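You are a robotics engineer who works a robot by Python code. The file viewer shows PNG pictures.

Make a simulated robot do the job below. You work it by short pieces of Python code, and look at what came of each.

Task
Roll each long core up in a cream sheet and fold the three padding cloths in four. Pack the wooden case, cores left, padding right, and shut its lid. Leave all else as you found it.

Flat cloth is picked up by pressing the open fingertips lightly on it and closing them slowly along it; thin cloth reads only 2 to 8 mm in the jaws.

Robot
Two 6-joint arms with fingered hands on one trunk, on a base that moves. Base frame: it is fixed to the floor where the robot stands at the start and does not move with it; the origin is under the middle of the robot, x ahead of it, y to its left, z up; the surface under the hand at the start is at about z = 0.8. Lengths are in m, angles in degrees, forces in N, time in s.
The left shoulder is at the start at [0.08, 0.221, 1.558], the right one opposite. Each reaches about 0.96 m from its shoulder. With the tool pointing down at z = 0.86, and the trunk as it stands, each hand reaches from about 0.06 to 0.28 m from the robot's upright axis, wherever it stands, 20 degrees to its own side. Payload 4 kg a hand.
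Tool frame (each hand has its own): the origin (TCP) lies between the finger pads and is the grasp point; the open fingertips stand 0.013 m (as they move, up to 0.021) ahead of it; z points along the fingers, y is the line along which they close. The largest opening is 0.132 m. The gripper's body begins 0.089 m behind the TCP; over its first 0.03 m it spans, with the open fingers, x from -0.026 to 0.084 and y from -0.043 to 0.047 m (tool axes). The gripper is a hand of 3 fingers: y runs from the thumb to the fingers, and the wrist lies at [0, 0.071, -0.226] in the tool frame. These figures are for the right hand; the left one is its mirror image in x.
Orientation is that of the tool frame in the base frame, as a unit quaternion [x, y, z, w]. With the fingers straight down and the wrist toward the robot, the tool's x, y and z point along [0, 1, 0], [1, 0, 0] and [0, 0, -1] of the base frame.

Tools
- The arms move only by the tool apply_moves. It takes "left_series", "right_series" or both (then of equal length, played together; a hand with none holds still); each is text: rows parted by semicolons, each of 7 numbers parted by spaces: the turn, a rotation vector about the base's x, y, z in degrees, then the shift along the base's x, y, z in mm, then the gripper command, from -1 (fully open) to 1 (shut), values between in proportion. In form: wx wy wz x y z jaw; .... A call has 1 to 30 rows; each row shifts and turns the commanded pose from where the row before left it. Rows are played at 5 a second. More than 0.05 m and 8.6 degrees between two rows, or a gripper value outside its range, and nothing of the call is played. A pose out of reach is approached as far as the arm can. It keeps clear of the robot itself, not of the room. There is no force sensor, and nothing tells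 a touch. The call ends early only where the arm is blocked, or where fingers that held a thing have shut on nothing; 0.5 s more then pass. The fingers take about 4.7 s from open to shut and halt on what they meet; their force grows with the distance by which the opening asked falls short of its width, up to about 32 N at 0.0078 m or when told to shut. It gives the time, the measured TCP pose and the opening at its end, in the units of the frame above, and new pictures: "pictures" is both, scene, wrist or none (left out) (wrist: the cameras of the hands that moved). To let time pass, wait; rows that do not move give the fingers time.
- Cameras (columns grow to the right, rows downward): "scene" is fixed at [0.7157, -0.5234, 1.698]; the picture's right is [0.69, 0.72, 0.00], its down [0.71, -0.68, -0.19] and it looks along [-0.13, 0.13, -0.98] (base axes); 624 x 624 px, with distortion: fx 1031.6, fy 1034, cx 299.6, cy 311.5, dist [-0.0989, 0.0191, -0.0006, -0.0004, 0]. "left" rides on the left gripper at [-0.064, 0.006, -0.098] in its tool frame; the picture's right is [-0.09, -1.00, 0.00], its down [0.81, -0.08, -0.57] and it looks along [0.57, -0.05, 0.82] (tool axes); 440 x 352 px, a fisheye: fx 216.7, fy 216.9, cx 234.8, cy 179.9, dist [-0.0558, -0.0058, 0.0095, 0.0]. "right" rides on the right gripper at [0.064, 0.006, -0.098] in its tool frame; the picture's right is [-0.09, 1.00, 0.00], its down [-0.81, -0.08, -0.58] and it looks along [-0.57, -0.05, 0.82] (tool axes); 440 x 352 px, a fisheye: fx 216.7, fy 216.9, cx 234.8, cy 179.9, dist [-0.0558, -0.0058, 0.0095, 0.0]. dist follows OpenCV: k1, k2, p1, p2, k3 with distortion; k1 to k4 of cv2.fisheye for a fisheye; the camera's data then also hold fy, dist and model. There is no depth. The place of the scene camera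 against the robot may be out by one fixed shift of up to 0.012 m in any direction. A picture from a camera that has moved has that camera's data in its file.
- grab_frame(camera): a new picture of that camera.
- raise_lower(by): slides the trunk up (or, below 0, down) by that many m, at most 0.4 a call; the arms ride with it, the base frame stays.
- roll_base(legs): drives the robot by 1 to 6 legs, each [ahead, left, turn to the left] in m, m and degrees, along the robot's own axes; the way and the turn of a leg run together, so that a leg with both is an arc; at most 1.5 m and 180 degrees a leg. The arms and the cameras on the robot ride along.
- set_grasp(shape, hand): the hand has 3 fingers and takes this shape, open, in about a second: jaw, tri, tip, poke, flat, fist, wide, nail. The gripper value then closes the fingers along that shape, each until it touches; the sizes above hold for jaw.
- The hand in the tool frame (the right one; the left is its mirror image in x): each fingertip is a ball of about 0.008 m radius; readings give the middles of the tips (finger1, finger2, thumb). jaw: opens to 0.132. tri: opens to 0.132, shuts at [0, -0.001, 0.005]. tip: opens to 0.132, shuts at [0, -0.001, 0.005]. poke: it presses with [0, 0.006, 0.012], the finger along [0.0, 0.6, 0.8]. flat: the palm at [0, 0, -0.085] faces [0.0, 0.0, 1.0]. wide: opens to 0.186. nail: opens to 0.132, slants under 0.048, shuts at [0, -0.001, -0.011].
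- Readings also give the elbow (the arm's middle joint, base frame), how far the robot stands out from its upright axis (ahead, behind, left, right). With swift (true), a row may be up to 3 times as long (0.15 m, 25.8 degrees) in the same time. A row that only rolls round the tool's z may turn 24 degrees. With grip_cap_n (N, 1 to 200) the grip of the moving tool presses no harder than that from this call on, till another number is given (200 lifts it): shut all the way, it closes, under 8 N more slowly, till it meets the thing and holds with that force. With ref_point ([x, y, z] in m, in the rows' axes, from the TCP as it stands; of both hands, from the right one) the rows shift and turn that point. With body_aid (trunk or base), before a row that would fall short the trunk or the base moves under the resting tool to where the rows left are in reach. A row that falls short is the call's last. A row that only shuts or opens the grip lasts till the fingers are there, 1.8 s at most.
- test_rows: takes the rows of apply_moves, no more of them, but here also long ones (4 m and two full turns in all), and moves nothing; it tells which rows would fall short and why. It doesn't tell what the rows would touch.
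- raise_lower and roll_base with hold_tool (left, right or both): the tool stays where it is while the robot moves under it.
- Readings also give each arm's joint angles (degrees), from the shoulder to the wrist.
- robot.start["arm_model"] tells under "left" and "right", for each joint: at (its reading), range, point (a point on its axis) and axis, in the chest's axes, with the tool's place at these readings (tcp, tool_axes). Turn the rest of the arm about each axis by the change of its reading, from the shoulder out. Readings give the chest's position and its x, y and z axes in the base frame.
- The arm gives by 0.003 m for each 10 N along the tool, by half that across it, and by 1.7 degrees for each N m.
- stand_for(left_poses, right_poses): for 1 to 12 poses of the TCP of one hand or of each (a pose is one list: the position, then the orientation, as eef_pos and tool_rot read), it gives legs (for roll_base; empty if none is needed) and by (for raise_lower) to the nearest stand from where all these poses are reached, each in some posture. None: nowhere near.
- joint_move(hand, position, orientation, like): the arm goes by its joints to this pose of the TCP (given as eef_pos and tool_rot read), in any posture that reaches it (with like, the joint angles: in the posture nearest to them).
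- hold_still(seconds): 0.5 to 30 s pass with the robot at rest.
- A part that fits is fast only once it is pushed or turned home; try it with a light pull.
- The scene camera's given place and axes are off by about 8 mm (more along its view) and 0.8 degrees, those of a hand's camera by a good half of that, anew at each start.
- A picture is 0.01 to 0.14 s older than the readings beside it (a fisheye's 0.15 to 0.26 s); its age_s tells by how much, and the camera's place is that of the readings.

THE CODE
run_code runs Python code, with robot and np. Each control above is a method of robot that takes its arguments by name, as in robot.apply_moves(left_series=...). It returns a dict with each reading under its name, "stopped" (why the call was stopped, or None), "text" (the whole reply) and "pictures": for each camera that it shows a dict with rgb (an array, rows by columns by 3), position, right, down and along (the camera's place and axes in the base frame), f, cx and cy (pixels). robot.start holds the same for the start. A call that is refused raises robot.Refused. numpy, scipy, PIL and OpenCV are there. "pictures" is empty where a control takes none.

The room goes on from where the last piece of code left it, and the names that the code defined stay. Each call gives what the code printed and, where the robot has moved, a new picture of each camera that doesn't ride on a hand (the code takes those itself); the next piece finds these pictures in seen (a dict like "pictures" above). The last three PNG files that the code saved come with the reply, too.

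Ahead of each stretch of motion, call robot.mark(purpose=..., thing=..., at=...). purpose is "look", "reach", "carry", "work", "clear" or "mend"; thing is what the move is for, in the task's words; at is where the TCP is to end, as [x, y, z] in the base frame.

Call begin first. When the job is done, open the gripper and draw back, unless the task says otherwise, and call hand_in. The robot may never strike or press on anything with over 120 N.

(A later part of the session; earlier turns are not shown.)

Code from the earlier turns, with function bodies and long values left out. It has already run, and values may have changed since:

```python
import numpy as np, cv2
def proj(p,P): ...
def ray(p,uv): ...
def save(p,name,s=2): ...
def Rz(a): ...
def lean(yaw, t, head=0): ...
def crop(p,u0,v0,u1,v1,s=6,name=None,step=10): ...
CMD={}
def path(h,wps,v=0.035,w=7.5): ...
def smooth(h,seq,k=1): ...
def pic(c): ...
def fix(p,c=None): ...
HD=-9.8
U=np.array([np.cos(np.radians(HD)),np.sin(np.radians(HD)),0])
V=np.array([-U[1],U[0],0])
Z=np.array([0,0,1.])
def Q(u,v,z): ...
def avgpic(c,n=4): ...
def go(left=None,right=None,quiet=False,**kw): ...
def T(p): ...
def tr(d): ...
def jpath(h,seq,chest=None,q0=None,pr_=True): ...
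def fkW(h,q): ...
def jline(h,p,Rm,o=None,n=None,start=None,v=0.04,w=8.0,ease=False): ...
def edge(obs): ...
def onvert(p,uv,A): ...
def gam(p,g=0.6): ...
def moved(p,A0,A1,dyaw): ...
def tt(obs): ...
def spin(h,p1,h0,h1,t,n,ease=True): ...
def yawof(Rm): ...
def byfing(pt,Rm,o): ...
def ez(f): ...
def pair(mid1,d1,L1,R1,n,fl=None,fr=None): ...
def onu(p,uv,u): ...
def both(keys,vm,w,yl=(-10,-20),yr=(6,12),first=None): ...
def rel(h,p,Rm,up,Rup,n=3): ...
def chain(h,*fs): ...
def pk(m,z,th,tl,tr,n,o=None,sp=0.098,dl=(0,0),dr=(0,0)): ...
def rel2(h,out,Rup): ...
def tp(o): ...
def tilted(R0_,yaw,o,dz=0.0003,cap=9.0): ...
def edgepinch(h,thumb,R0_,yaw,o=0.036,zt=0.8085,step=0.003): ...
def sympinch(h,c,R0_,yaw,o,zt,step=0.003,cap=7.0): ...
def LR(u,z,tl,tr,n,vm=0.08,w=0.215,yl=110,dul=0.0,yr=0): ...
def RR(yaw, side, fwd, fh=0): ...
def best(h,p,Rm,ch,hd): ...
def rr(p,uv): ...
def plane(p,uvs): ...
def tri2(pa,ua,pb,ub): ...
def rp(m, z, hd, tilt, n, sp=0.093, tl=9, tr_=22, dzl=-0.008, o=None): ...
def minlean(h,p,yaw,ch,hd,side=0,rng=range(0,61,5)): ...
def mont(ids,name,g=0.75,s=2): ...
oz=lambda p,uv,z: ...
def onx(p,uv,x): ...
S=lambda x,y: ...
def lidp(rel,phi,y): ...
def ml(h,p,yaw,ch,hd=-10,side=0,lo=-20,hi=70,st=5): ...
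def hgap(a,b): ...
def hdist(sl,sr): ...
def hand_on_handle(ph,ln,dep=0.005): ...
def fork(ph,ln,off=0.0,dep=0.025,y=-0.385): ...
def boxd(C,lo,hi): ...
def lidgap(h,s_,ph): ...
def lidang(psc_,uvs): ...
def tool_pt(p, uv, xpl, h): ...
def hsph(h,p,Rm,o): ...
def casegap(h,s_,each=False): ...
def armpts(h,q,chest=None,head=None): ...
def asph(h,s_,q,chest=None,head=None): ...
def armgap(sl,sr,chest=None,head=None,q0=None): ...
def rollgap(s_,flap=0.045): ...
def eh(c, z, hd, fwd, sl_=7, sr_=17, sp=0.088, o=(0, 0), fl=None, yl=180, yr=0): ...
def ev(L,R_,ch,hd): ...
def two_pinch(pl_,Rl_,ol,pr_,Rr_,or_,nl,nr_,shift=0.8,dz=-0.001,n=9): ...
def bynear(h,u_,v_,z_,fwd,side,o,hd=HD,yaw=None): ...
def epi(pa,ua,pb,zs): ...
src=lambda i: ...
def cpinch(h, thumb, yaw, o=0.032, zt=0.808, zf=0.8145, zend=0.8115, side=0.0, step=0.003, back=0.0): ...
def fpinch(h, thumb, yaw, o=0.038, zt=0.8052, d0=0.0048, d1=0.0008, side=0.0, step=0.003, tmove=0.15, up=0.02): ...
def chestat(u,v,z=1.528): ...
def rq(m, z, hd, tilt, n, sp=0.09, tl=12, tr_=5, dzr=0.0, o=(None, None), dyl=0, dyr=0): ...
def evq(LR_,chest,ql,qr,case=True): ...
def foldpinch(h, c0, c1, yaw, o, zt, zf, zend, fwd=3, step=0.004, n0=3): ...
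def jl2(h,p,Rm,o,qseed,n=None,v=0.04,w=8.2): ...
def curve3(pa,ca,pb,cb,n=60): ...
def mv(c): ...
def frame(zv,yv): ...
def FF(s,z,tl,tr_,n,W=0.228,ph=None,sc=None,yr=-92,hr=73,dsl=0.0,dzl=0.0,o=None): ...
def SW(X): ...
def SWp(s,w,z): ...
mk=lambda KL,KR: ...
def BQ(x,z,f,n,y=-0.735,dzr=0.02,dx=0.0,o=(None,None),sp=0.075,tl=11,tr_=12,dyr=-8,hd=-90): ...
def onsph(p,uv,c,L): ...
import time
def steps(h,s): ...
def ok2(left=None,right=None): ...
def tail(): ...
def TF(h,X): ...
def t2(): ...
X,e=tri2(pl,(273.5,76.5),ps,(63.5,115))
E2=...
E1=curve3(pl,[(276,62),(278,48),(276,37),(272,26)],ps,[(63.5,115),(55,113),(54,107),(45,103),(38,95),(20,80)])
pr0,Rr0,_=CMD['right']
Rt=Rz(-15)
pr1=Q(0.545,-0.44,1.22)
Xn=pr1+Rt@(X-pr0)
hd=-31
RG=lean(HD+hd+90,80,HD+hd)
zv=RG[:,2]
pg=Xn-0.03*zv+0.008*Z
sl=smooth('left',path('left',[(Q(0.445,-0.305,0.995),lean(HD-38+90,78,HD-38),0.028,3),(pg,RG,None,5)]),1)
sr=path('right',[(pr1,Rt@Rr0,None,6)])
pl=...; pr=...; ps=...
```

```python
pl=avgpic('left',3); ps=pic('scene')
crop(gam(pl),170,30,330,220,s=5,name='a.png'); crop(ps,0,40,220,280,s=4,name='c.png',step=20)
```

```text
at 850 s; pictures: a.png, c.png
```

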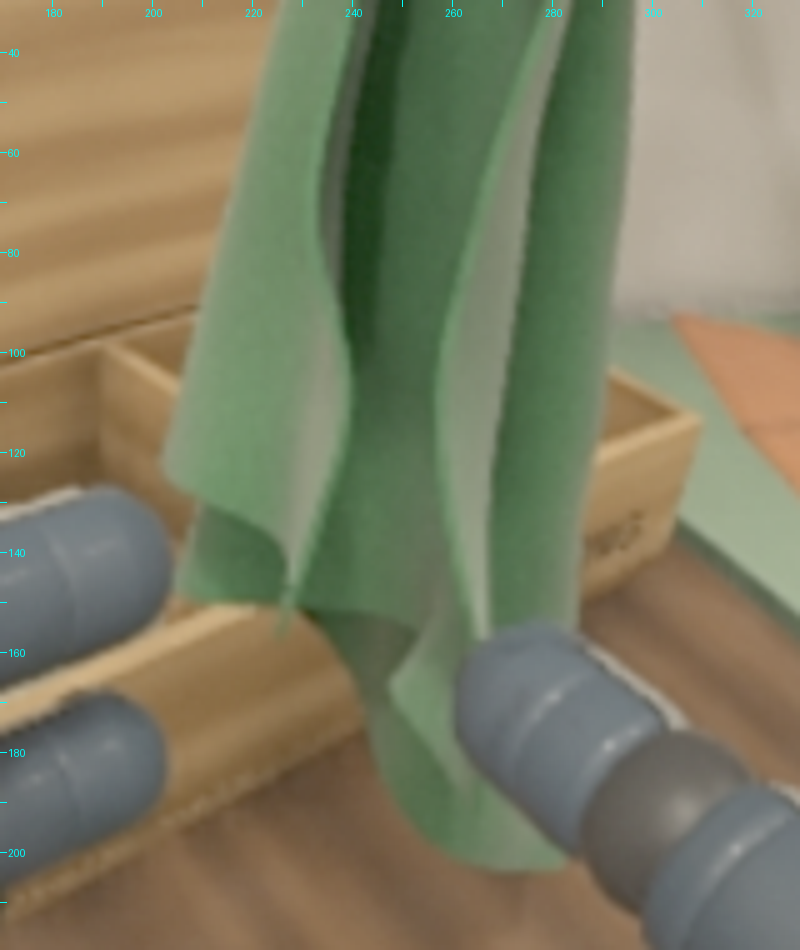

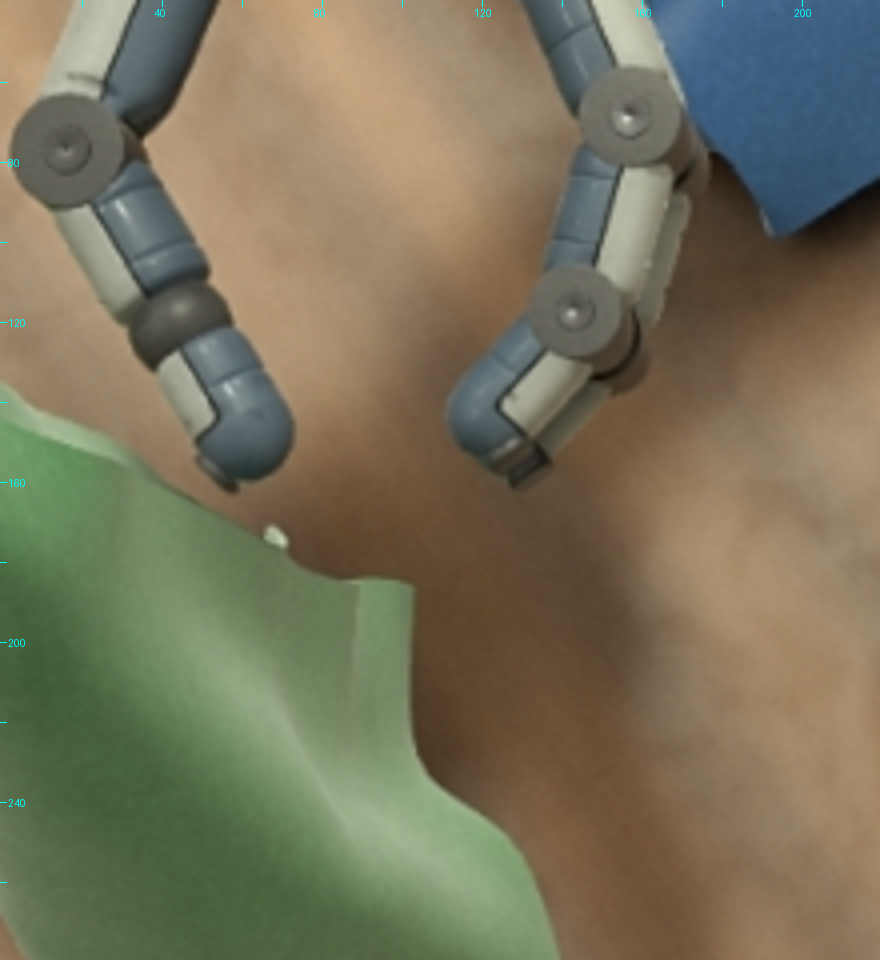

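```python
X,e=tri2(pl,(225,157),ps,(102.5,186)); print('corner',T(X).round(3),e,TF('left',X))
E2=curve3(pl,[(227,145),(225,138),(218,134),(208,129)],ps,[(102.5,186),(102,210),(103,228),(112,238),(127,248),(134,265)]); print(TF('left',E2))
E1=curve3(pl,[(231,140),(236,125),(240,108)],ps,[(102.5,186),(95,184),(88,184),(80,183),(70,178)]); print(TF('left',E1))
for v_ in (160,170,180):
    Y,e=tri2(pl,(266,v_),ps,(68,172)); print(TF('left',Y),e)
print(proj(ps,CMD['left'][0]+tp(0.028)@CMD['left'][1].T))
```

```text
corner [ 0.532 -0.384  1.004] 0.001999970832332414 [[0.0098 0.0019 0.033 ]]
[227. 145.] [102. 187.] [ 0.535 -0.386  1.011] 0.0
[225. 138.] [110. 235.] [ 0.562 -0.4    0.996] 0.0
[218. 134.] [118. 242.] [ 0.57  -0.398  0.996] 0.0001
[208. 129.] [134. 265.] [ 0.588 -0.397  0.99 ] 0.0002
[[0.0019 0.0023 0.0348]
 [0.012  0.004  0.0678]
 [0.0111 0.0101 0.073 ]
 [0.0139 0.02   0.0892]]
[231. 140.] [ 98. 185.] [ 0.534 -0.387  1.016] 0.0
[236. 125.] [ 92. 184.] [ 0.535 -0.391  1.026] 0.0
[240. 108.] [ 87. 184.] [ 0.537 -0.393  1.036] 0.0
[[-0.0023  0.0001  0.0338]
 [-0.0126 -0.0022  0.0345]
 [-0.0236 -0.0035  0.0359]]
[[ 0.0039 -0.022   0.0228]] 0.0004537087528119318
[[ 0.0105 -0.0232  0.0218]] 0.0001032607096597874
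[[ 0.0174 -0.0245  0.0207]] 0.00022859497505958848
[[130.38776704 142.74987419]
 [124.97829109 136.61606991]
 [ 64.19120956 141.80228816]]
at 850 s; pictures: none, as the robot has not moved
```

```python
p0,R0_,_=CMD['left']; pg=p0+R0_@np.array([-0.004,0.002,0.047])
sl=path('left',[(p0+R0_@np.array([-0.002,0.003,0.008]),None,0.017,3),(pg,None,0.017,4),(None,None,0.0,4),(None,None,None,2)])
robot.mark(purpose='mend',thing='green padding cloth corner',at=pg.tolist())
if ok2(sl): r=go(sl)
pl=avgpic('left',2); pr=avgpic('right',2)
save(gam(pl),'l.png',2); save(gam(pr),'r.png',2)
```

```text
13 rows: every row is in reach
left fingertips at the last pose, as now bent (base frame): [[0.491, -0.468, 1.026], [0.487, -0.465, 1.003], [0.459, -0.5, 1.015]]
t 853.2 stopped None base [-0.0653, -0.3799, -10.3] chest z 1.5282
left [ 0.4702 -0.4805  1.0155] err mm [-1.3 -0.6  0.5] ang 0.3 open 0.0065 q [-10, -8, 0, 89, 87, -61, 0]
right [ 0.4609 -0.5249  1.2205] err mm [-1.3  1.4  0.5] ang 0.2 open 0.0 q [-24, 2, 0, 134, 13, -98, 69]
at 855 s; pictures: scene, l.png, r.png
```

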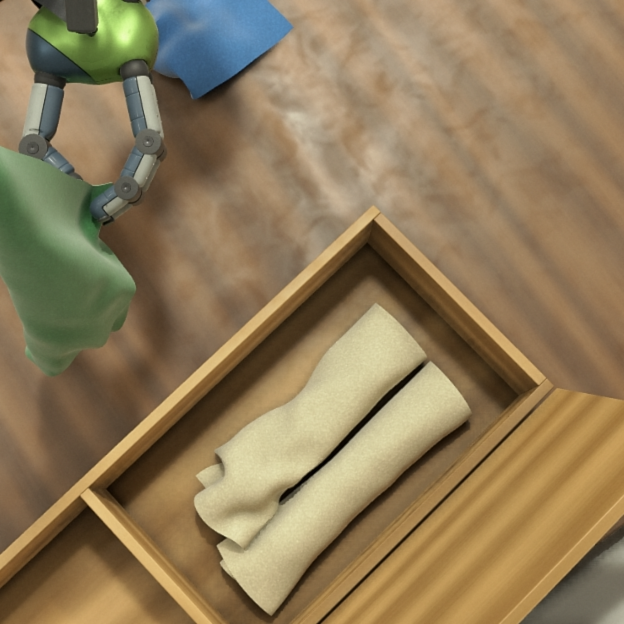

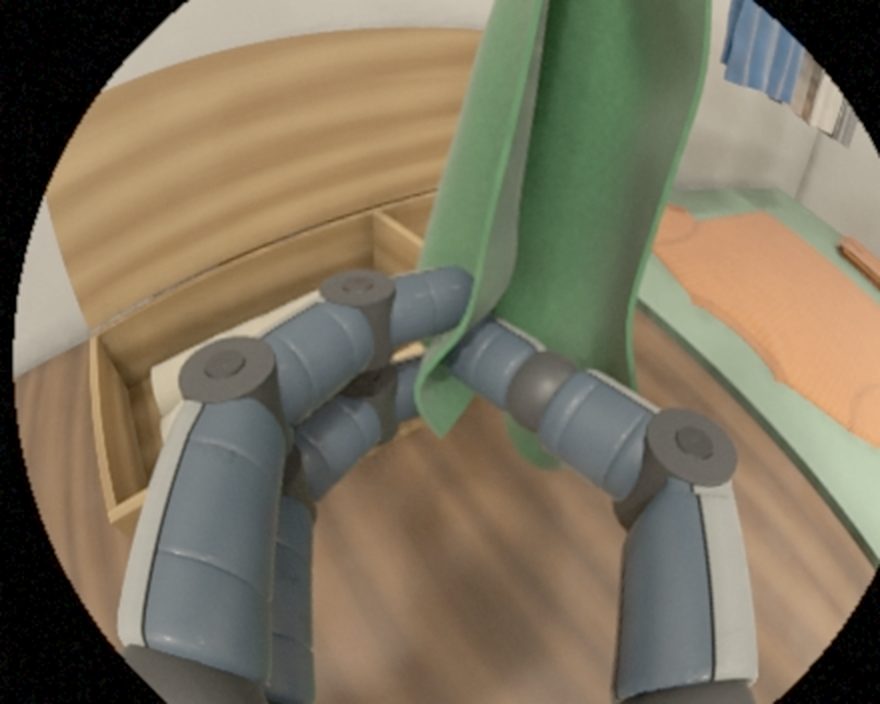

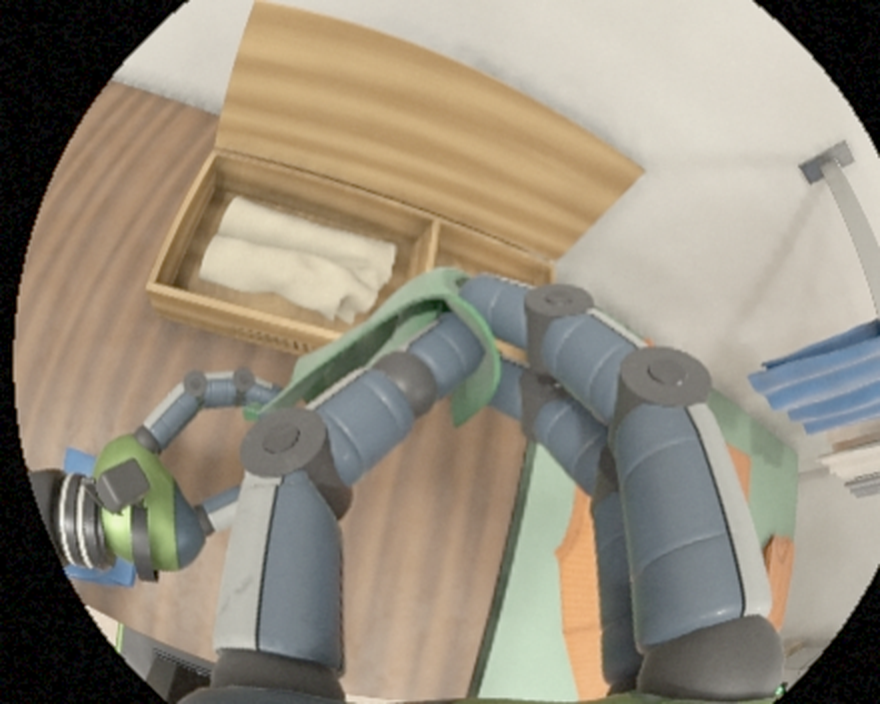

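```python
PH=-48; SC=(0.475,-0.46); C_=Q(SC[0],SC[1],0); a_=Rz(HD+PH)@np.array([1,0,0.]); w_=Rz(HD+PH+90)@np.array([1,0,0.])
ql=[-10,0,0,110,-10,-100,-20]; qr=[-20,-10,0,130,30,-100,60]
for s,z,tl,tr_,yr,hr in [(-0.075,1.105,58,35,-15,60),(-0.075,1.105,50,30,-25,60),(-0.075,1.105,50,25,-35,70),(0.03,0.99,35,25,-20,70),(0.10,0.94,25,20,-15,75),(0.09,0.89,15,20,-15,80),(0,0.86,8,20,-15,90),(-0.06,0.825,5,20,-15,90)]:
    print(s,z,end=' '); evq(FF(s,z,tl,tr_,1,yr=yr,hr=hr),None,ql,qr)
```

```text
-0.075 1.105 [-15, -6, 0, 125, 1, -100, -29] 0.000 [-10, -30, 0, 146, 39, -93, 71] 0.000 gap [0.128] case 0.243 0.287
-0.075 1.105 [-17, -1, 0, 123, -2, -110, -29] 0.000 [-10, -29, 0, 146, 41, -92, 83] 0.000 gap [0.121] case 0.244 0.286
-0.075 1.105 [-17, -1, 0, 123, -2, -110, -29] 0.000 [-5, -27, 0, 144, 47, -93, 92] 0.000 gap [0.116] case 0.244 0.285
0.03 0.99 [-26, 17, 0, 85, -7, -105, -22] 0.000 [12, -16, 0, 118, 47, -104, 58] 0.000 gap [0.114] case 0.120 0.171
0.1 0.94 [-29, 37, 0, 46, -9, -96, -17] 0.000 [17, -3, 0, 99, 43, -110, 48] 0.000 gap [0.098] case 0.057 0.122
0.09 0.89 [-29, 42, 0, 30, -10, -95, -16] 0.020 [17, -3, 0, 91, 43, -104, 43] 0.000 gap [0.096] case 0.023 0.072
0 0.86 [-27, 39, 0, 27, -12, -97, -19] 0.000 [10, -12, 0, 93, 46, -97, 46] 0.000 gap [0.096] case 0.045 0.041
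-0.06 0.825 [-25, 30, 0, 36, -14, -99, -21] 0.000 [1, -17, 0, 91, 48, -86, 46] 0.000 gap [0.096] case 0.010 0.006
at 855 s; pictures: none, as the robot has not moved
```

```python
L1,R1=FF(-0.07,1.105,54,35,1,yr=-18,hr=60,W=0.23)
pl0,Rl0,_=CMD['left']; pr0,Rr0,_=CMD['right']
m0=(pl0+pr0)/2; m1=(L1[0]+R1[0])/2; d0=pl0-pr0; d1=L1[0]-R1[0]
sl0=jl2('left',L1[0],L1[1],None,ql,n=16); sr0=jl2('right',R1[0],R1[1],None,qr,n=16)
sl=[];sr=[]
for i in range(16):
    f=(i+1)/16; g=f*f*(3-2*f)
    d=d0/np.linalg.norm(d0)*(1-g)+d1/np.linalg.norm(d1)*g; d=d/np.linalg.norm(d)*(np.linalg.norm(d0)*(1-f**3)+np.linalg.norm(d1)*f**3)
    m=m0+(m1-m0)*g**1.3
    sl.append((m+d/2,sl0[i][1],0.0)); sr.append((m-d/2,sr0[i][1],0.0))
print(armgap(sl,sr)); _=jpath('left',sl[1::3]); _=jpath('right',sr[1::3])
robot.mark(purpose='mend',thing='green padding cloth',at=L1[0].tolist())
if ok2(sl,sr):
    r=go(sl,sr); robot.hold_still(seconds=1.0)
    pl=pic('left'); pr=pic('right'); ps=pic('scene')
    save(gam(pl),'l.png',2); save(gam(pr),'r.png',2)
```

```text
[0.114 0.118 0.121 0.124 0.126 0.128 0.13  0.131 0.133 0.135 0.137 0.138
 0.137 0.135 0.133 0.13 ]
[ 0.548 -0.39   1.016] [-7, -5, 0, 86, 77, -69, -9] 0.000
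[ 0.55  -0.374  1.021] [-3, -2, 0, 89, 62, -80, -19] 0.000
[ 0.55  -0.35   1.044] [-1, -1, 0, 98, 46, -89, -26] 0.000
[ 0.536 -0.337  1.079] [-3, -2, 0, 111, 29, -97, -29] 0.000
[ 0.517 -0.333  1.101] [-10, -3, 0, 121, 12, -103, -29] 0.000
[ 0.54  -0.443  1.219] [-21, 4, 0, 134, 18, -100, 70] 0.000
[ 0.506 -0.456  1.21 ] [-18, 0, 0, 138, 23, -104, 73] 0.000
[ 0.445 -0.476  1.181] [-15, -10, 0, 144, 28, -102, 74] 0.000
[ 0.388 -0.484  1.138] [-13, -23, 0, 146, 32, -95, 72] 0.000
[ 0.352 -0.484  1.111] [-11, -30, 0, 146, 37, -91, 72] 0.000
16 rows: right hand would fall short: row 10 (row 10: joint 3 at its end (1 is at the shoulder); short by 0.013 m and 1.0 degrees; another posture of the arm reaches the last pose; with body_aid the robot looks for a place from which the rows are in reach)
left fingertips at the last pose, as now bent (base frame): [[0.442, -0.425, 1.107], [0.461, -0.41, 1.109], [0.448, -0.411, 1.104]]
right fingertips at the last pose, as now bent (base frame): [[0.268, -0.537, 1.108], [0.248, -0.541, 1.095], [0.255, -0.53, 1.101]]
at 855 s; pictures: scene
```

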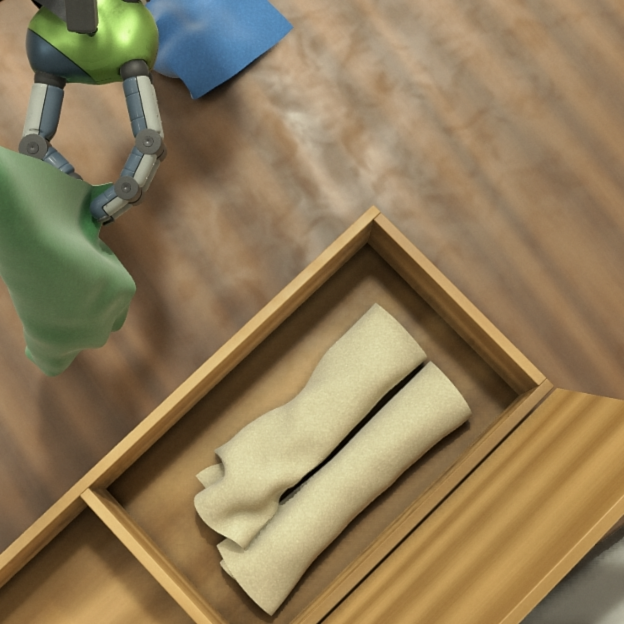

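```python
def swing(L1,R1,n,ql,qr,pw=2.2,out=0.02):
    pl0,Rl0,_=CMD['left']; pr0,Rr0,_=CMD['right']
    m0=(pl0+pr0)/2; m1=(L1[0]+R1[0])/2; d0=pl0-pr0; d1=L1[0]-R1[0]
    sl0=jl2('left',L1[0],L1[1],None,ql,n=n); sr0=jl2('right',R1[0],R1[1],None,qr,n=n)
    sl=[];sr=[]
    for i in range(n):
        f=(i+1)/n; g=f*f*(3-2*f)
        d=d0/np.linalg.norm(d0)*(1-g)+d1/np.linalg.norm(d1)*g; d=d/np.linalg.norm(d)*(np.linalg.norm(d0)*(1-f**3)+np.linalg.norm(d1)*f**3)
        m=m0+(m1-m0)*np.array([g**pw,g**pw,g])+out*np.sin(np.pi*f)*U
        sl.append((m+d/2,sl0[i][1],0.0)); sr.append((m-d/2,sr0[i][1],0.0))
    return sl,sr
L1,R1=FF(-0.062,1.095,54,28,1,yr=-24,hr=72,W=0.23)
sl,sr=swing(L1,R1,16,ql,qr)
print(armgap(sl,sr)); _=jpath('left',sl[::3]); _=jpath('right',sr[::3])
robot.mark(purpose='mend',thing='green padding cloth',at=L1[0].tolist())
if ok2(sl,sr):
    r=go(sl,sr); robot.hold_still(seconds=1.0)
    pl=pic('left'); pr=pic('right'); ps=pic('scene')
    save(gam(pl),'l.png',2); save(gam(pr),'r.png',2)
```

```text
[0.115 0.118 0.122 0.125 0.128 0.129 0.129 0.13  0.132 0.134 0.135 0.135
 0.133 0.131 0.129 0.126]
[ 0.551 -0.392  1.015] [-8, -6, 0, 86, 82, -65, -5] 0.000
[ 0.572 -0.381  1.016] [-4, 0, 0, 84, 67, -76, -16] 0.000
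[ 0.592 -0.36   1.029] [-1, 5, 0, 86, 51, -85, -25] 0.000
[ 0.584 -0.344  1.06 ] [-2, 5, 0, 98, 35, -93, -28] 0.000
[ 0.547 -0.339  1.086] [-8, 0, 0, 113, 18, -99, -29] 0.000
[ 0.519 -0.337  1.095] [-17, -3, 0, 122, -1, -103, -28] 0.000
[ 0.548 -0.441  1.22 ] [-21, 5, 0, 132, 16, -99, 70] 0.000
[ 0.543 -0.451  1.212] [-17, 6, 0, 132, 24, -104, 74] 0.000
[ 0.508 -0.472  1.188] [-12, 2, 0, 135, 31, -106, 77] 0.000
[ 0.447 -0.487  1.144] [-8, -9, 0, 138, 37, -103, 78] 0.000
[ 0.386 -0.489  1.108] [-5, -20, 0, 141, 43, -100, 78] 0.000
[ 0.348 -0.491  1.095] [0, -25, 0, 141, 50, -100, 78] 0.000
16 rows: every row is in reach
left fingertips at the last pose, as now bent (base frame): [[0.446, -0.432, 1.096], [0.465, -0.417, 1.099], [0.452, -0.418, 1.093]]
right fingertips at the last pose, as now bent (base frame): [[0.272, -0.545, 1.096], [0.251, -0.546, 1.085], [0.259, -0.536, 1.092]]
t 858.6 stopped None base [-0.0652, -0.3799, -10.3] chest z 1.5282
left [ 0.4528 -0.4211  1.0956] err mm [-1.2 -0.7  0.6] ang 0.2 open 0.0048 q [-17, -4, 0, 123, -1, -103, -28]
right [ 0.2579 -0.5413  1.096 ] err mm [-1.5  1.7  1. ] ang 0.1 open 0.0 q [-2, -26, 0, 142, 49, -99, 79]
at 862 s; pictures: scene, l.png, r.png
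```

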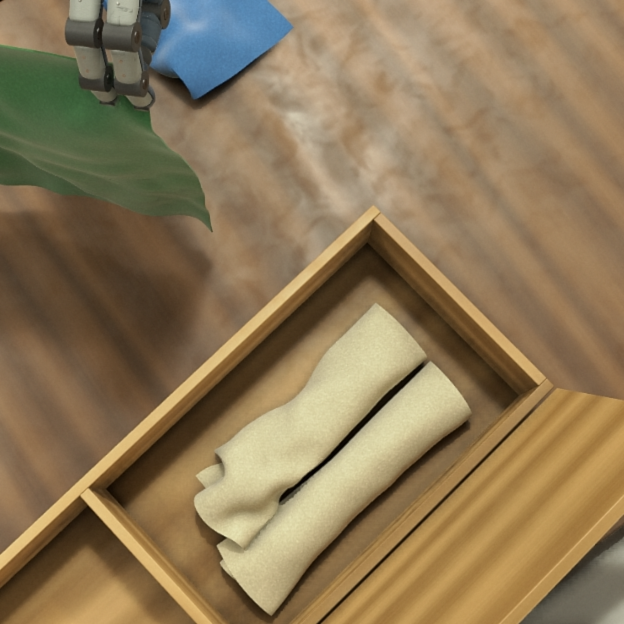

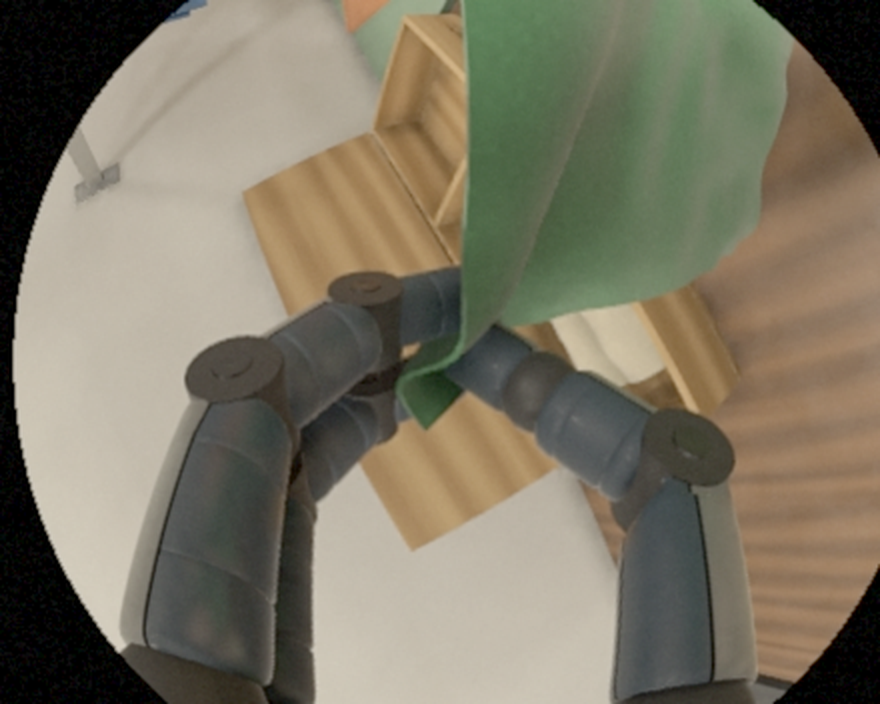

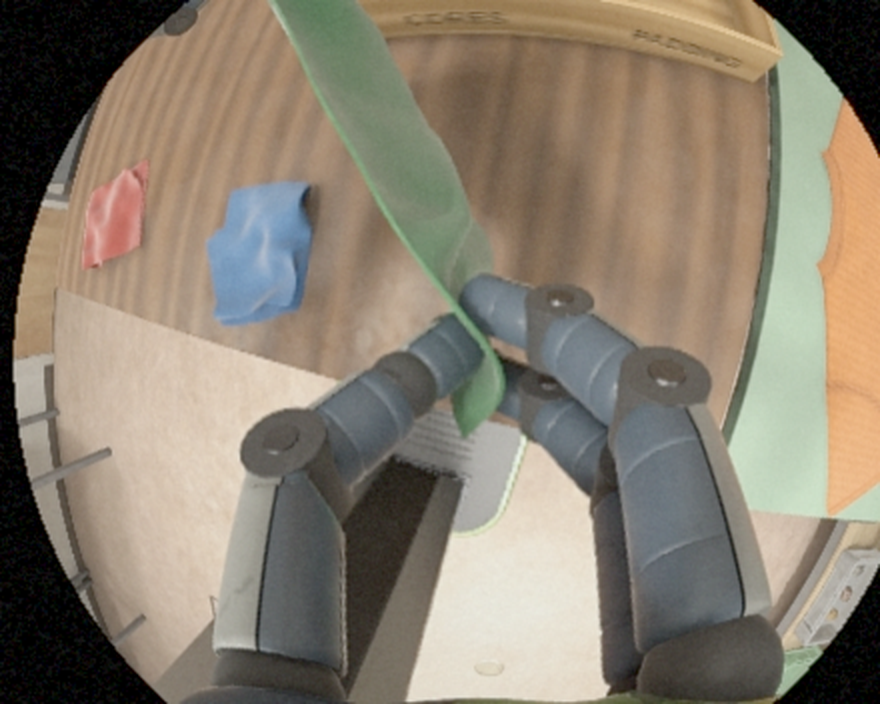

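```python
print(SW(oz(ps,(212,232),0.835)))
def two(KS,k=1):
    return smooth('left',path('left',[x[0] for x in KS]),k),smooth('right',path('right',[x[1] for x in KS]),k)
W=0.228
KS=[FF(-0.066,1.068,48,28,3,yr=-24,hr=72,W=W),FF(-0.025,1.046,42,26,3,yr=-22,hr=74,W=W),FF(0.035,0.99,32,24,4,yr=-20,hr=76,W=W),FF(0.092,0.94,26,22,4,yr=-18,hr=78,W=W)]
sl,sr=two(KS)
print(armgap(sl,sr).min(),min(casegap('left',s) for s in sl))
robot.mark(purpose='work',thing='green padding cloth, first fold',at=sl[-1][0].tolist())
if ok2(sl,sr):
    r=go(sl,sr)
    pl=avgpic('left',2); pr=avgpic('right',2); ps=pic('scene')
    save(gam(pl),'l.png',2); save(gam(pr),'r.png',2)
```

```text
[-0.043  0.151  0.835]
0.106 0.058315932954371465
14 rows: every row is in reach
left fingertips at the last pose, as now bent (base frame): [[0.527, -0.562, 0.939], [0.548, -0.55, 0.941], [0.534, -0.55, 0.94]]
right fingertips at the last pose, as now bent (base frame): [[0.356, -0.673, 0.939], [0.333, -0.676, 0.931], [0.342, -0.666, 0.937]]
t 866.5 stopped None base [-0.0653, -0.38, -10.3] chest z 1.5282
left [ 0.535 -0.552  0.94 ] err mm [-0.3 -0.8  0. ] ang 0.2 open 0.005 q [-29, 32, 0, 54, -9, -99, -18]
right [ 0.3414 -0.6721  0.9405] err mm [-0.9  0.6  0.5] ang 0.2 open 0.0 q [18, -6, 0, 102, 46, -108, 50]
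at 867 s; pictures: scene, l.png, r.png
```

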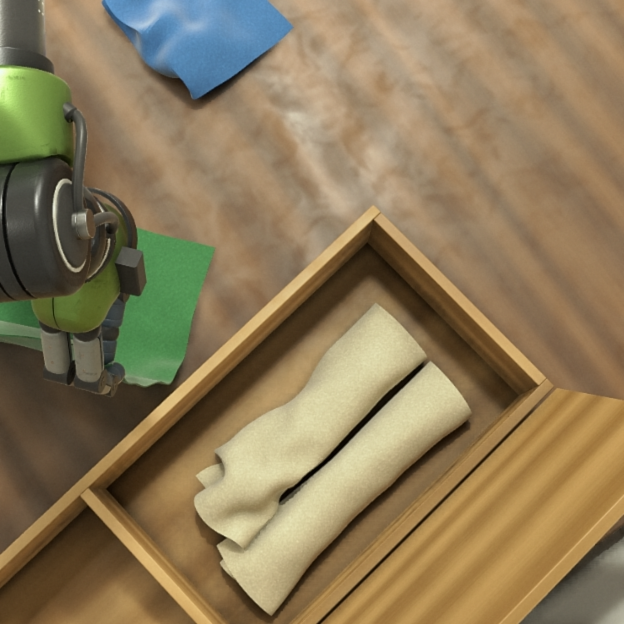

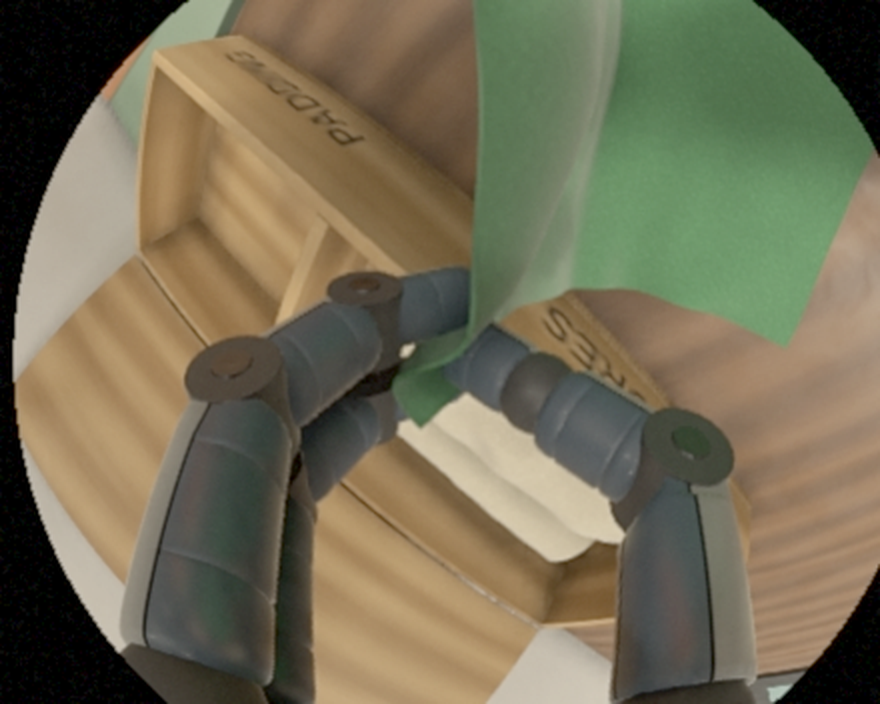

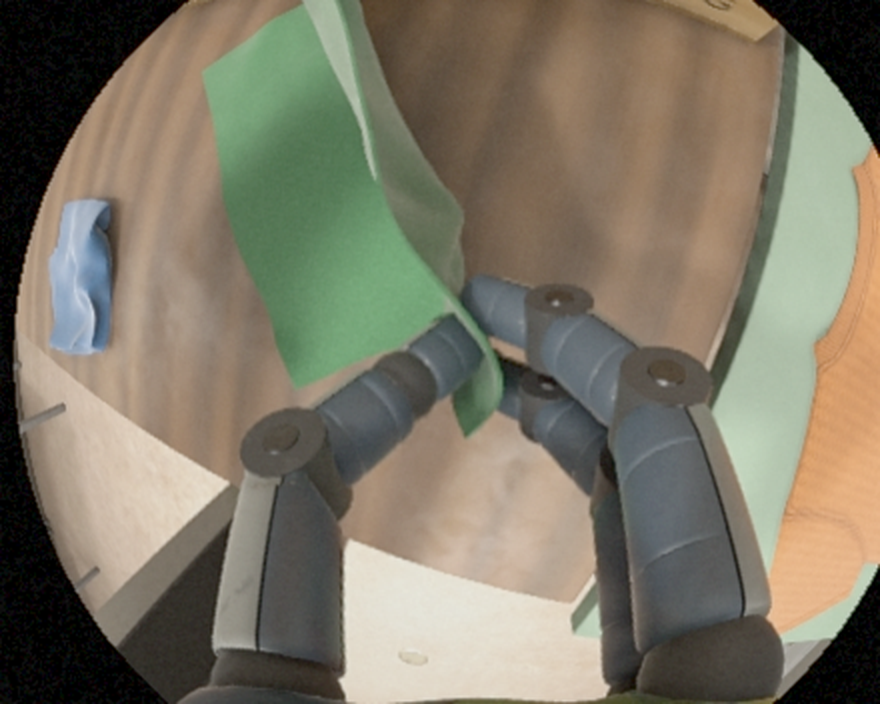

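```python
print('L corner',SW(oz(ps,(214.5,248),0.803)),SW(oz(pl,(393,173),0.803)),SW(oz(pr,(101.5,36),0.803)))
print('R corner',SW(oz(pr,(148.5,193.5),0.803)))
print('L edge',[SW(oz(ps,uv,0.803)) for uv in [(198,300),(186,350),(171,384)]])
print('R edge',[SW(oz(pr,uv,0.803)) for uv in [(185,180),(205,172),(222,158)]])
print('bottom edge',[SW(oz(pr,uv,0.803)) for uv in [(109,85),(120,125),(135,155)]])
# held corner tips relative to tools
for h,p_,uv in (('left',pl,(211,213)),('right',pr,(234,218))):
    for xx in (0.008,0.012,0.016):
        c=np.asarray(fix(p_)['position']); d=ray(p_,uv)[0]; p0,R0_,_=CMD[h]; sg=1 if h=='left' else -1
        t=(sg*xx-(c-p0)@R0_[:,0])/(d@R0_[:,0]); print(h,TF(h,c+t*d),SW(c+t*d)-SW(p0))
```

```text
L corner [-0.037  0.153  0.803] [-0.047  0.145  0.803] [-0.04   0.149  0.803]
R corner [-0.048 -0.119  0.803]
L edge [array([0.013, 0.151, 0.803]), array([0.058, 0.152, 0.803]), array([0.09 , 0.147, 0.803])]
R edge [array([ 0.009, -0.122,  0.803]), array([ 0.037, -0.122,  0.803]), array([ 0.063, -0.114,  0.803])]
bottom edge [array([-0.047,  0.05 ,  0.803]), array([-0.049, -0.016,  0.803]), array([-0.043, -0.064,  0.803])]
left [[ 0.008   0.0093 -0.0195]] [0.    0.006 0.022]
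left [[ 0.012   0.0096 -0.0153]] [0.002 0.011 0.019]
left [[ 0.016   0.0099 -0.0112]] [0.004 0.015 0.016]
right [[-0.008  -0.002  -0.0246]] [-0.006 -0.015  0.02 ]
right [[-0.012  -0.0024 -0.0206]] [-0.007 -0.017  0.015]
right [[-0.016  -0.0028 -0.0166]] [-0.009 -0.019  0.01 ]
at 867 s; pictures: none, as the robot has not moved
```

```python
def mk2(KL,KR,yr=-12):
    return (smooth('left',path('left',[(SWp(*p),lean(HD+PH,t,HD+PH+10),None,n) for p,t,n in KL]),1),smooth('right',path('right',[(SWp(*p),lean(HD+PH+yr,t,HD+PH+hh),None,n) for p,t,hh,n in KR]),1))
KL=[((0.096,0.122,0.915),28,2),((0.088,0.127,0.892),28,2),((0.056,0.130,0.868),28,2),((0.022,0.130,0.845),28,2),((0.000,0.130,0.830),28,2)]
KR=[((0.096,-0.106,0.915),22,72,2),((0.086,-0.101,0.892),22,64,2),((0.052,-0.098,0.868),22,56,2),((0.017,-0.098,0.845),23,48,2),((-0.005,-0.098,0.830),24,42,2)]
sl,sr=mk2(KL,KR); print([round(casegap('left',s),3) for s in sl],[round(casegap('right',s),3) for s in sr],armgap(sl,sr).min()); _=jpath('right',sr[1::4]); _=jpath('left',sl[1::4])
robot.mark(purpose='work',thing='first fold of the green padding cloth',at=sr[-1][0].tolist())
if ok2(sl,sr):
    r=go(sl,sr); time.sleep(0.3)
    pl=avgpic('left',3); pr=avgpic('right',3); ps=avgpic('scene',3)
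    save(gam(pl),'l.png',2); save(gam(pr),'r.png',2)
```

```text
[np.float64(0.045), np.float64(0.033), np.float64(0.023), np.float64(0.018), np.float64(0.021), np.float64(0.028), np.float64(0.036), np.float64(0.029), np.float64(0.02), np.float64(0.013)] [np.float64(0.109), np.float64(0.097), np.float64(0.086), np.float64(0.075), np.float64(0.063), np.float64(0.051), np.float64(0.04), np.float64(0.03), np.float64(0.022), np.float64(0.014)] 0.082
[ 0.459 -0.601  0.915] [15, -4, 0, 96, 41, -105, 43] 0.000
[ 0.437 -0.564  0.868] [6, -10, 0, 95, 36, -91, 45] 0.000
[ 0.399 -0.522  0.83 ] [-7, -16, 0, 94, 32, -76, 52] 0.000
[ 0.629 -0.449  0.915] [-28, 35, 0, 46, -8, -91, -18] 0.000
[ 0.609 -0.415  0.868] [-26, 30, 0, 45, -9, -86, -19] 0.000
[ 0.572 -0.373  0.83 ] [-23, 21, 0, 52, -9, -84, -21] 0.000
10 rows: every row is in reach
left fingertips at the last pose, as now bent (base frame): [[0.492, -0.476, 0.828], [0.512, -0.464, 0.831], [0.498, -0.463, 0.831]]
right fingertips at the last pose, as now bent (base frame): [[0.317, -0.582, 0.83], [0.296, -0.589, 0.823], [0.303, -0.577, 0.826]]
t 869.6 stopped None base [-0.0652, -0.38, -10.3] chest z 1.5282
left [ 0.4993 -0.4651  0.8306] err mm [-0.5 -0.2  0.6] ang 0.3 open 0.005 q [-23, 20, 0, 55, -9, -85, -21]
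right [ 0.3036 -0.5805  0.8307] err mm [-0.6  1.6  0.7] ang 0.3 open 0.0 q [-7, -16, 0, 95, 32, -76, 53]
at 870 s; pictures: scene, l.png, r.png
```

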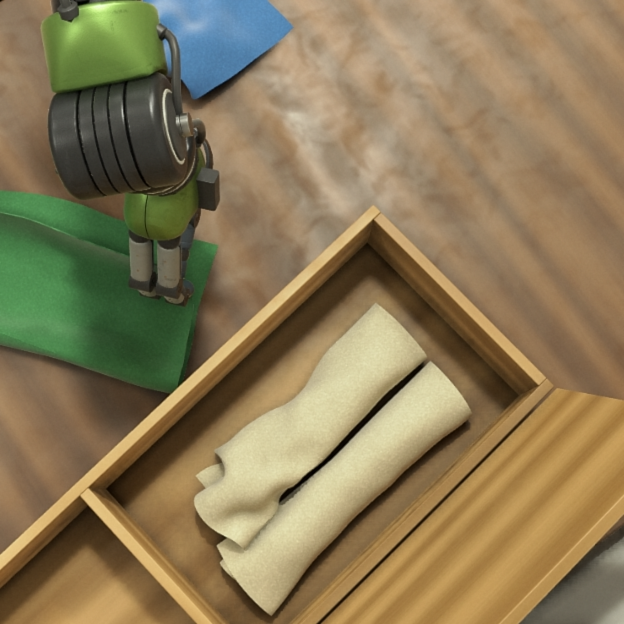

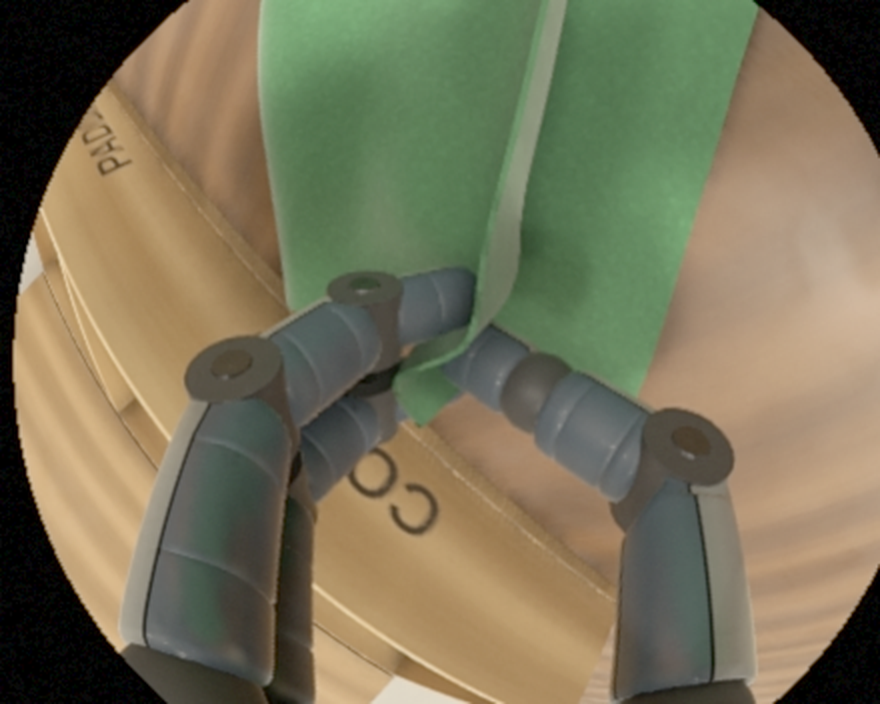

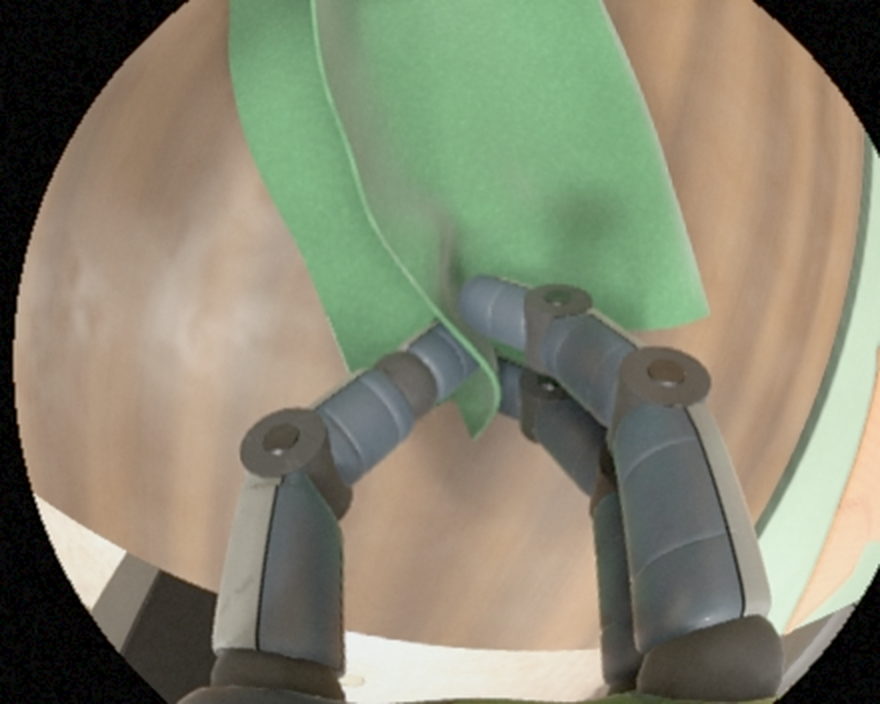

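```python
print('L corner',SW(oz(ps,(217,246),0.803)),'crease L',SW(oz(ps,(176,393),0.807)),'crease mid',SW(oz(ps,(2,345),0.807)),SW(oz(ps,(100,368),0.807)),'bottom mid',SW(oz(ps,(2,191),0.803)))
print('R corner',SW(oz(pr,(175,186),0.803)),'crease R',SW(oz(pr,(355,158),0.807)),SW(oz(pr,(302,2),0.807)))
print('top edge mid',SW(oz(ps,(2,212),0.82)),SW(oz(ps,(60,226),0.82)),SW(oz(ps,(120,250),0.825)))
crop(gam(ps),0,170,240,410,s=4,name='c.png',step=20)
```

```text
L corner [-0.039  0.154  0.803] crease L [0.097 0.154 0.807] crease mid [ 0.094 -0.006  0.807] [0.092 0.084 0.807] bottom mid [-0.041 -0.05   0.803]
R corner [-0.044 -0.099  0.803] crease R [ 0.097 -0.13   0.807] [0.095 0.011 0.807]
top edge mid [-0.019 -0.037  0.82 ] [-0.019  0.017  0.82 ] [-0.01   0.076  0.825]
at 870 s; pictures: c.png
```

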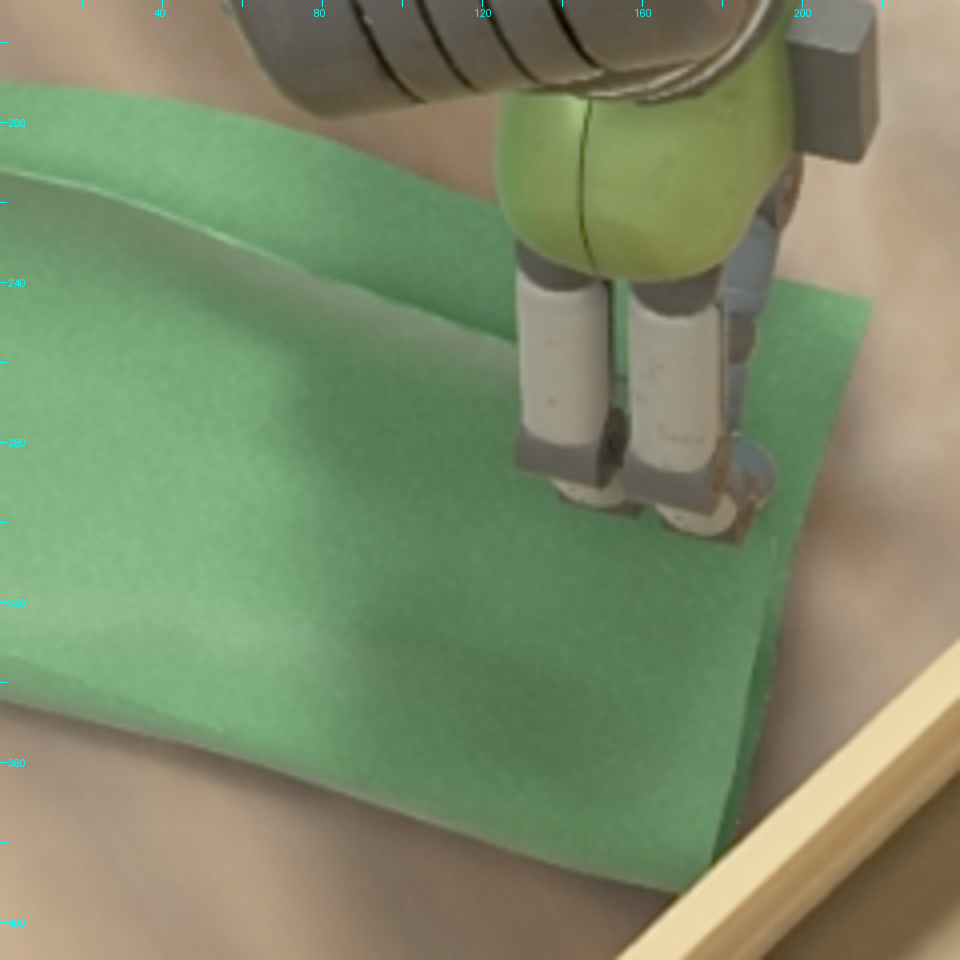

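```python
qlp=[-55,10,0,70,-50,-80,-70]; qrp=[10,10,0,70,30,-90,140]
def RP(s,w,z,sp,tl,tr_,n=1,o=(None,None),ph=None,tilt=0,dyl=0,dyr=0):
    return rq(SWp(s,w,0)[:2],z,HD+(PH if ph is None else ph),tilt,n,sp=sp,tl=tl,tr_=tr_,o=o,dyl=dyl,dyr=dyr)
for sp,tl,tr_ in [(0.09,8,4),(0.09,10,2),(0.085,10,5),(0.08,12,5),(0.095,6,3),(0.09,12,0)]:
    print(sp,tl,tr_,end=' '); evq(RP(0.026,0.015,0.8122,sp,tl,tr_,o=(0.06,0.06)),None,qlp,qrp)
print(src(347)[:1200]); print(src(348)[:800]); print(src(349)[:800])
```

```text
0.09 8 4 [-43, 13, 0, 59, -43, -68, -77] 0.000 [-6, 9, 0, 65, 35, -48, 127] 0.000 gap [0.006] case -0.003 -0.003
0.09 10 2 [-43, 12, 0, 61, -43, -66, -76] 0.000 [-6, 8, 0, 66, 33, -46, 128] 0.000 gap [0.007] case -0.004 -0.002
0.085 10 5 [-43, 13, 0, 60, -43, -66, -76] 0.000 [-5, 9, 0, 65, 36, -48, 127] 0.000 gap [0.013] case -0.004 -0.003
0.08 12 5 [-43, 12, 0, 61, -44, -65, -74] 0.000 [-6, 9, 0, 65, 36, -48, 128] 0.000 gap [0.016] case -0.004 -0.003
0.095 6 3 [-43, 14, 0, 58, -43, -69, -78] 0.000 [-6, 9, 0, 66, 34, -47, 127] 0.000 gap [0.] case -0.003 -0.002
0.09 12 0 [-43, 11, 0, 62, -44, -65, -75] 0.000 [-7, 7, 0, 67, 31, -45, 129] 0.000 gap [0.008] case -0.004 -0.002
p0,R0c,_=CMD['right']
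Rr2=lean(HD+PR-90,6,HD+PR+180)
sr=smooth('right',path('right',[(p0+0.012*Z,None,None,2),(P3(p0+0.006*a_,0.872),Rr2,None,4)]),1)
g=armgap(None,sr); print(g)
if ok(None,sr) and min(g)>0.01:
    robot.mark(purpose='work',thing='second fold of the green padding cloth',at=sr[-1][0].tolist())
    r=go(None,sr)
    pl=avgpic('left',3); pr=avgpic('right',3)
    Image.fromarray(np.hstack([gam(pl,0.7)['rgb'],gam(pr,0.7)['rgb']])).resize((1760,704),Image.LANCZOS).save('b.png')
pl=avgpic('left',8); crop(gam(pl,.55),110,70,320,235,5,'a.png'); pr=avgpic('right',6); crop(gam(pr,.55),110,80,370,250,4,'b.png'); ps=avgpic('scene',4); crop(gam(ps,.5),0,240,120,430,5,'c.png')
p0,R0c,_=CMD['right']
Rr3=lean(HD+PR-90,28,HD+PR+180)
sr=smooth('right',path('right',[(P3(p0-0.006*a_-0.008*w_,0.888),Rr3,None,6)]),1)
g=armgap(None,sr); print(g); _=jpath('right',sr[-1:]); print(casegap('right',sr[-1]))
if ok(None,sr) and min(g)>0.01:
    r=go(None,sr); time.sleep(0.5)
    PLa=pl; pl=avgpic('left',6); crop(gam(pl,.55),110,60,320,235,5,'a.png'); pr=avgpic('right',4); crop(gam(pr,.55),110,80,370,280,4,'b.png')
at 870 s; pictures: none, as the robot has not moved
```

```python
def RL(t): return lean(HD+PH,t,HD+PH+10)
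def RRt(t,hh=42,yr=-12): return lean(HD+PH+yr,t,HD+PH+hh)
sl1=path('left',[(SWp(-0.013,0.133,0.824),RL(24),0.0,3),(None,None,0.010,1),(SWp(-0.025,0.134,0.825),RL(17),0.028,4),(SWp(-0.054,0.136,0.826),RL(12),0.03,3),(SWp(-0.075,0.132,0.848),None,None,2)])
sr1=path('right',[(SWp(-0.018,-0.097,0.824),RRt(20,35,-6),0.0,3),(None,None,0.008,1),(SWp(-0.030,-0.099,0.825),RRt(15,30,-4),0.028,4),(SWp(-0.059,-0.101,0.826),RRt(11,30,-4),0.03,3),(SWp(-0.08,-0.10,0.848),None,None,2)])
Lp,Rp_=RP(0.026,0.016,0.875,0.10,11,6,o=(0.06,0.06))
sl=chain('left',lambda:sl1,lambda:path('left',[(SWp(-0.07,0.115,0.885),lean(HD+PH-16,12,HD+PH),0.035,2),(SWp(-0.055,0.07,0.895),lean(HD+PH-55,12,HD+PH),0.05,5),(Lp[0],Lp[1],0.06,5)]))
sr=chain('right',lambda:sr1,lambda:path('right',[(SWp(-0.05,-0.11,0.885),RRt(8,40,-19),0.035,2),(SWp(0.05,-0.08,0.895),RRt(5,130,-56),0.05,5),(Rp_[0],Rp_[1],0.06,5)]))
print([round(casegap('left',s),3) for s in sl],[round(casegap('right',s),3) for s in sr]); g=armgap(sl,sr); print(g); print(ok2(sl,sr))
```

```text
[np.float64(0.011), np.float64(0.009), np.float64(0.007), np.float64(0.005), np.float64(0.005), np.float64(0.005), np.float64(0.005), np.float64(0.005), np.float64(0.006), np.float64(0.006), np.float64(0.007), np.float64(0.018), np.float64(0.029), np.float64(0.048), np.float64(0.066), np.float64(0.068), np.float64(0.07), np.float64(0.072), np.float64(0.075), np.float64(0.077), np.float64(0.074), np.float64(0.07), np.float64(0.067), np.float64(0.064), np.float64(0.059)] [np.float64(0.012), np.float64(0.01), np.float64(0.008), np.float64(0.007), np.float64(0.007), np.float64(0.007), np.float64(0.006), np.float64(0.006), np.float64(0.007), np.float64(0.008), np.float64(0.008), np.float64(0.019), np.float64(0.03), np.float64(0.05), np.float64(0.069), np.float64(0.072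), np.float64(0.074), np.float64(0.075), np.float64(0.077), np.float64(0.078), np.float64(0.074), np.float64(0.07), np.float64(0.067), np.float64(0.063), np.float64(0.06)]
[0.078 0.074 0.071 0.071 0.07  0.068 0.067 0.066 0.066 0.066 0.067 0.064
 0.062 0.068 0.086 0.103 0.092 0.079 0.07  0.067 0.045 0.044 0.053 0.044
 0.032]
25 rows: every row is in reach
left fingertips at the last pose, as now bent (base frame): [[0.381, -0.498, 0.87], [0.392, -0.519, 0.874], [0.391, -0.504, 0.877]]
right fingertips at the last pose, as now bent (base frame): [[0.445, -0.601, 0.868], [0.434, -0.58, 0.872], [0.447, -0.586, 0.871]]
True
at 870 s; pictures: scene
```

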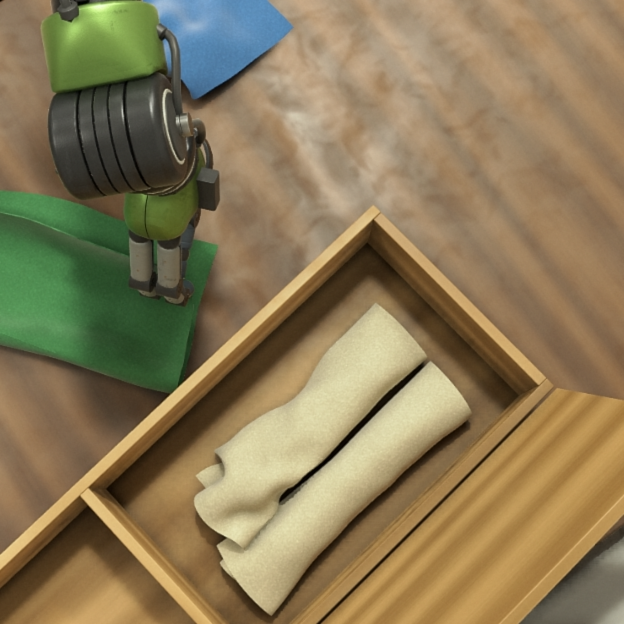

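```python
robot.mark(purpose='clear',thing='green padding cloth',at=sr[14][0].tolist())
r=go(sl[:15],sr[:15]); time.sleep(0.3); SLr,SRr=sl[15:],sr[15:]
pl=avgpic('left',3); pr=avgpic('right',3); ps=avgpic('scene',3)
save(gam(pl),'l.png',2); save(gam(pr),'r.png',2)
```

```text
t 874.6 stopped None base [-0.0653, -0.3799, -10.3] chest z 1.5282
left [ 0.4485 -0.4138  0.885 ] err mm [-1.3 -0.2  0. ] ang 0.3 open 0.0328 q [-24, 14, 0, 73, -21, -107, -41]
right [ 0.2696 -0.5493  0.8851] err mm [-0.4  1.1  0.1] ang 0.2 open 0.0353 q [-10, -16, 0, 105, 36, -92, 74]
at 875 s; pictures: scene, l.png, r.png
```

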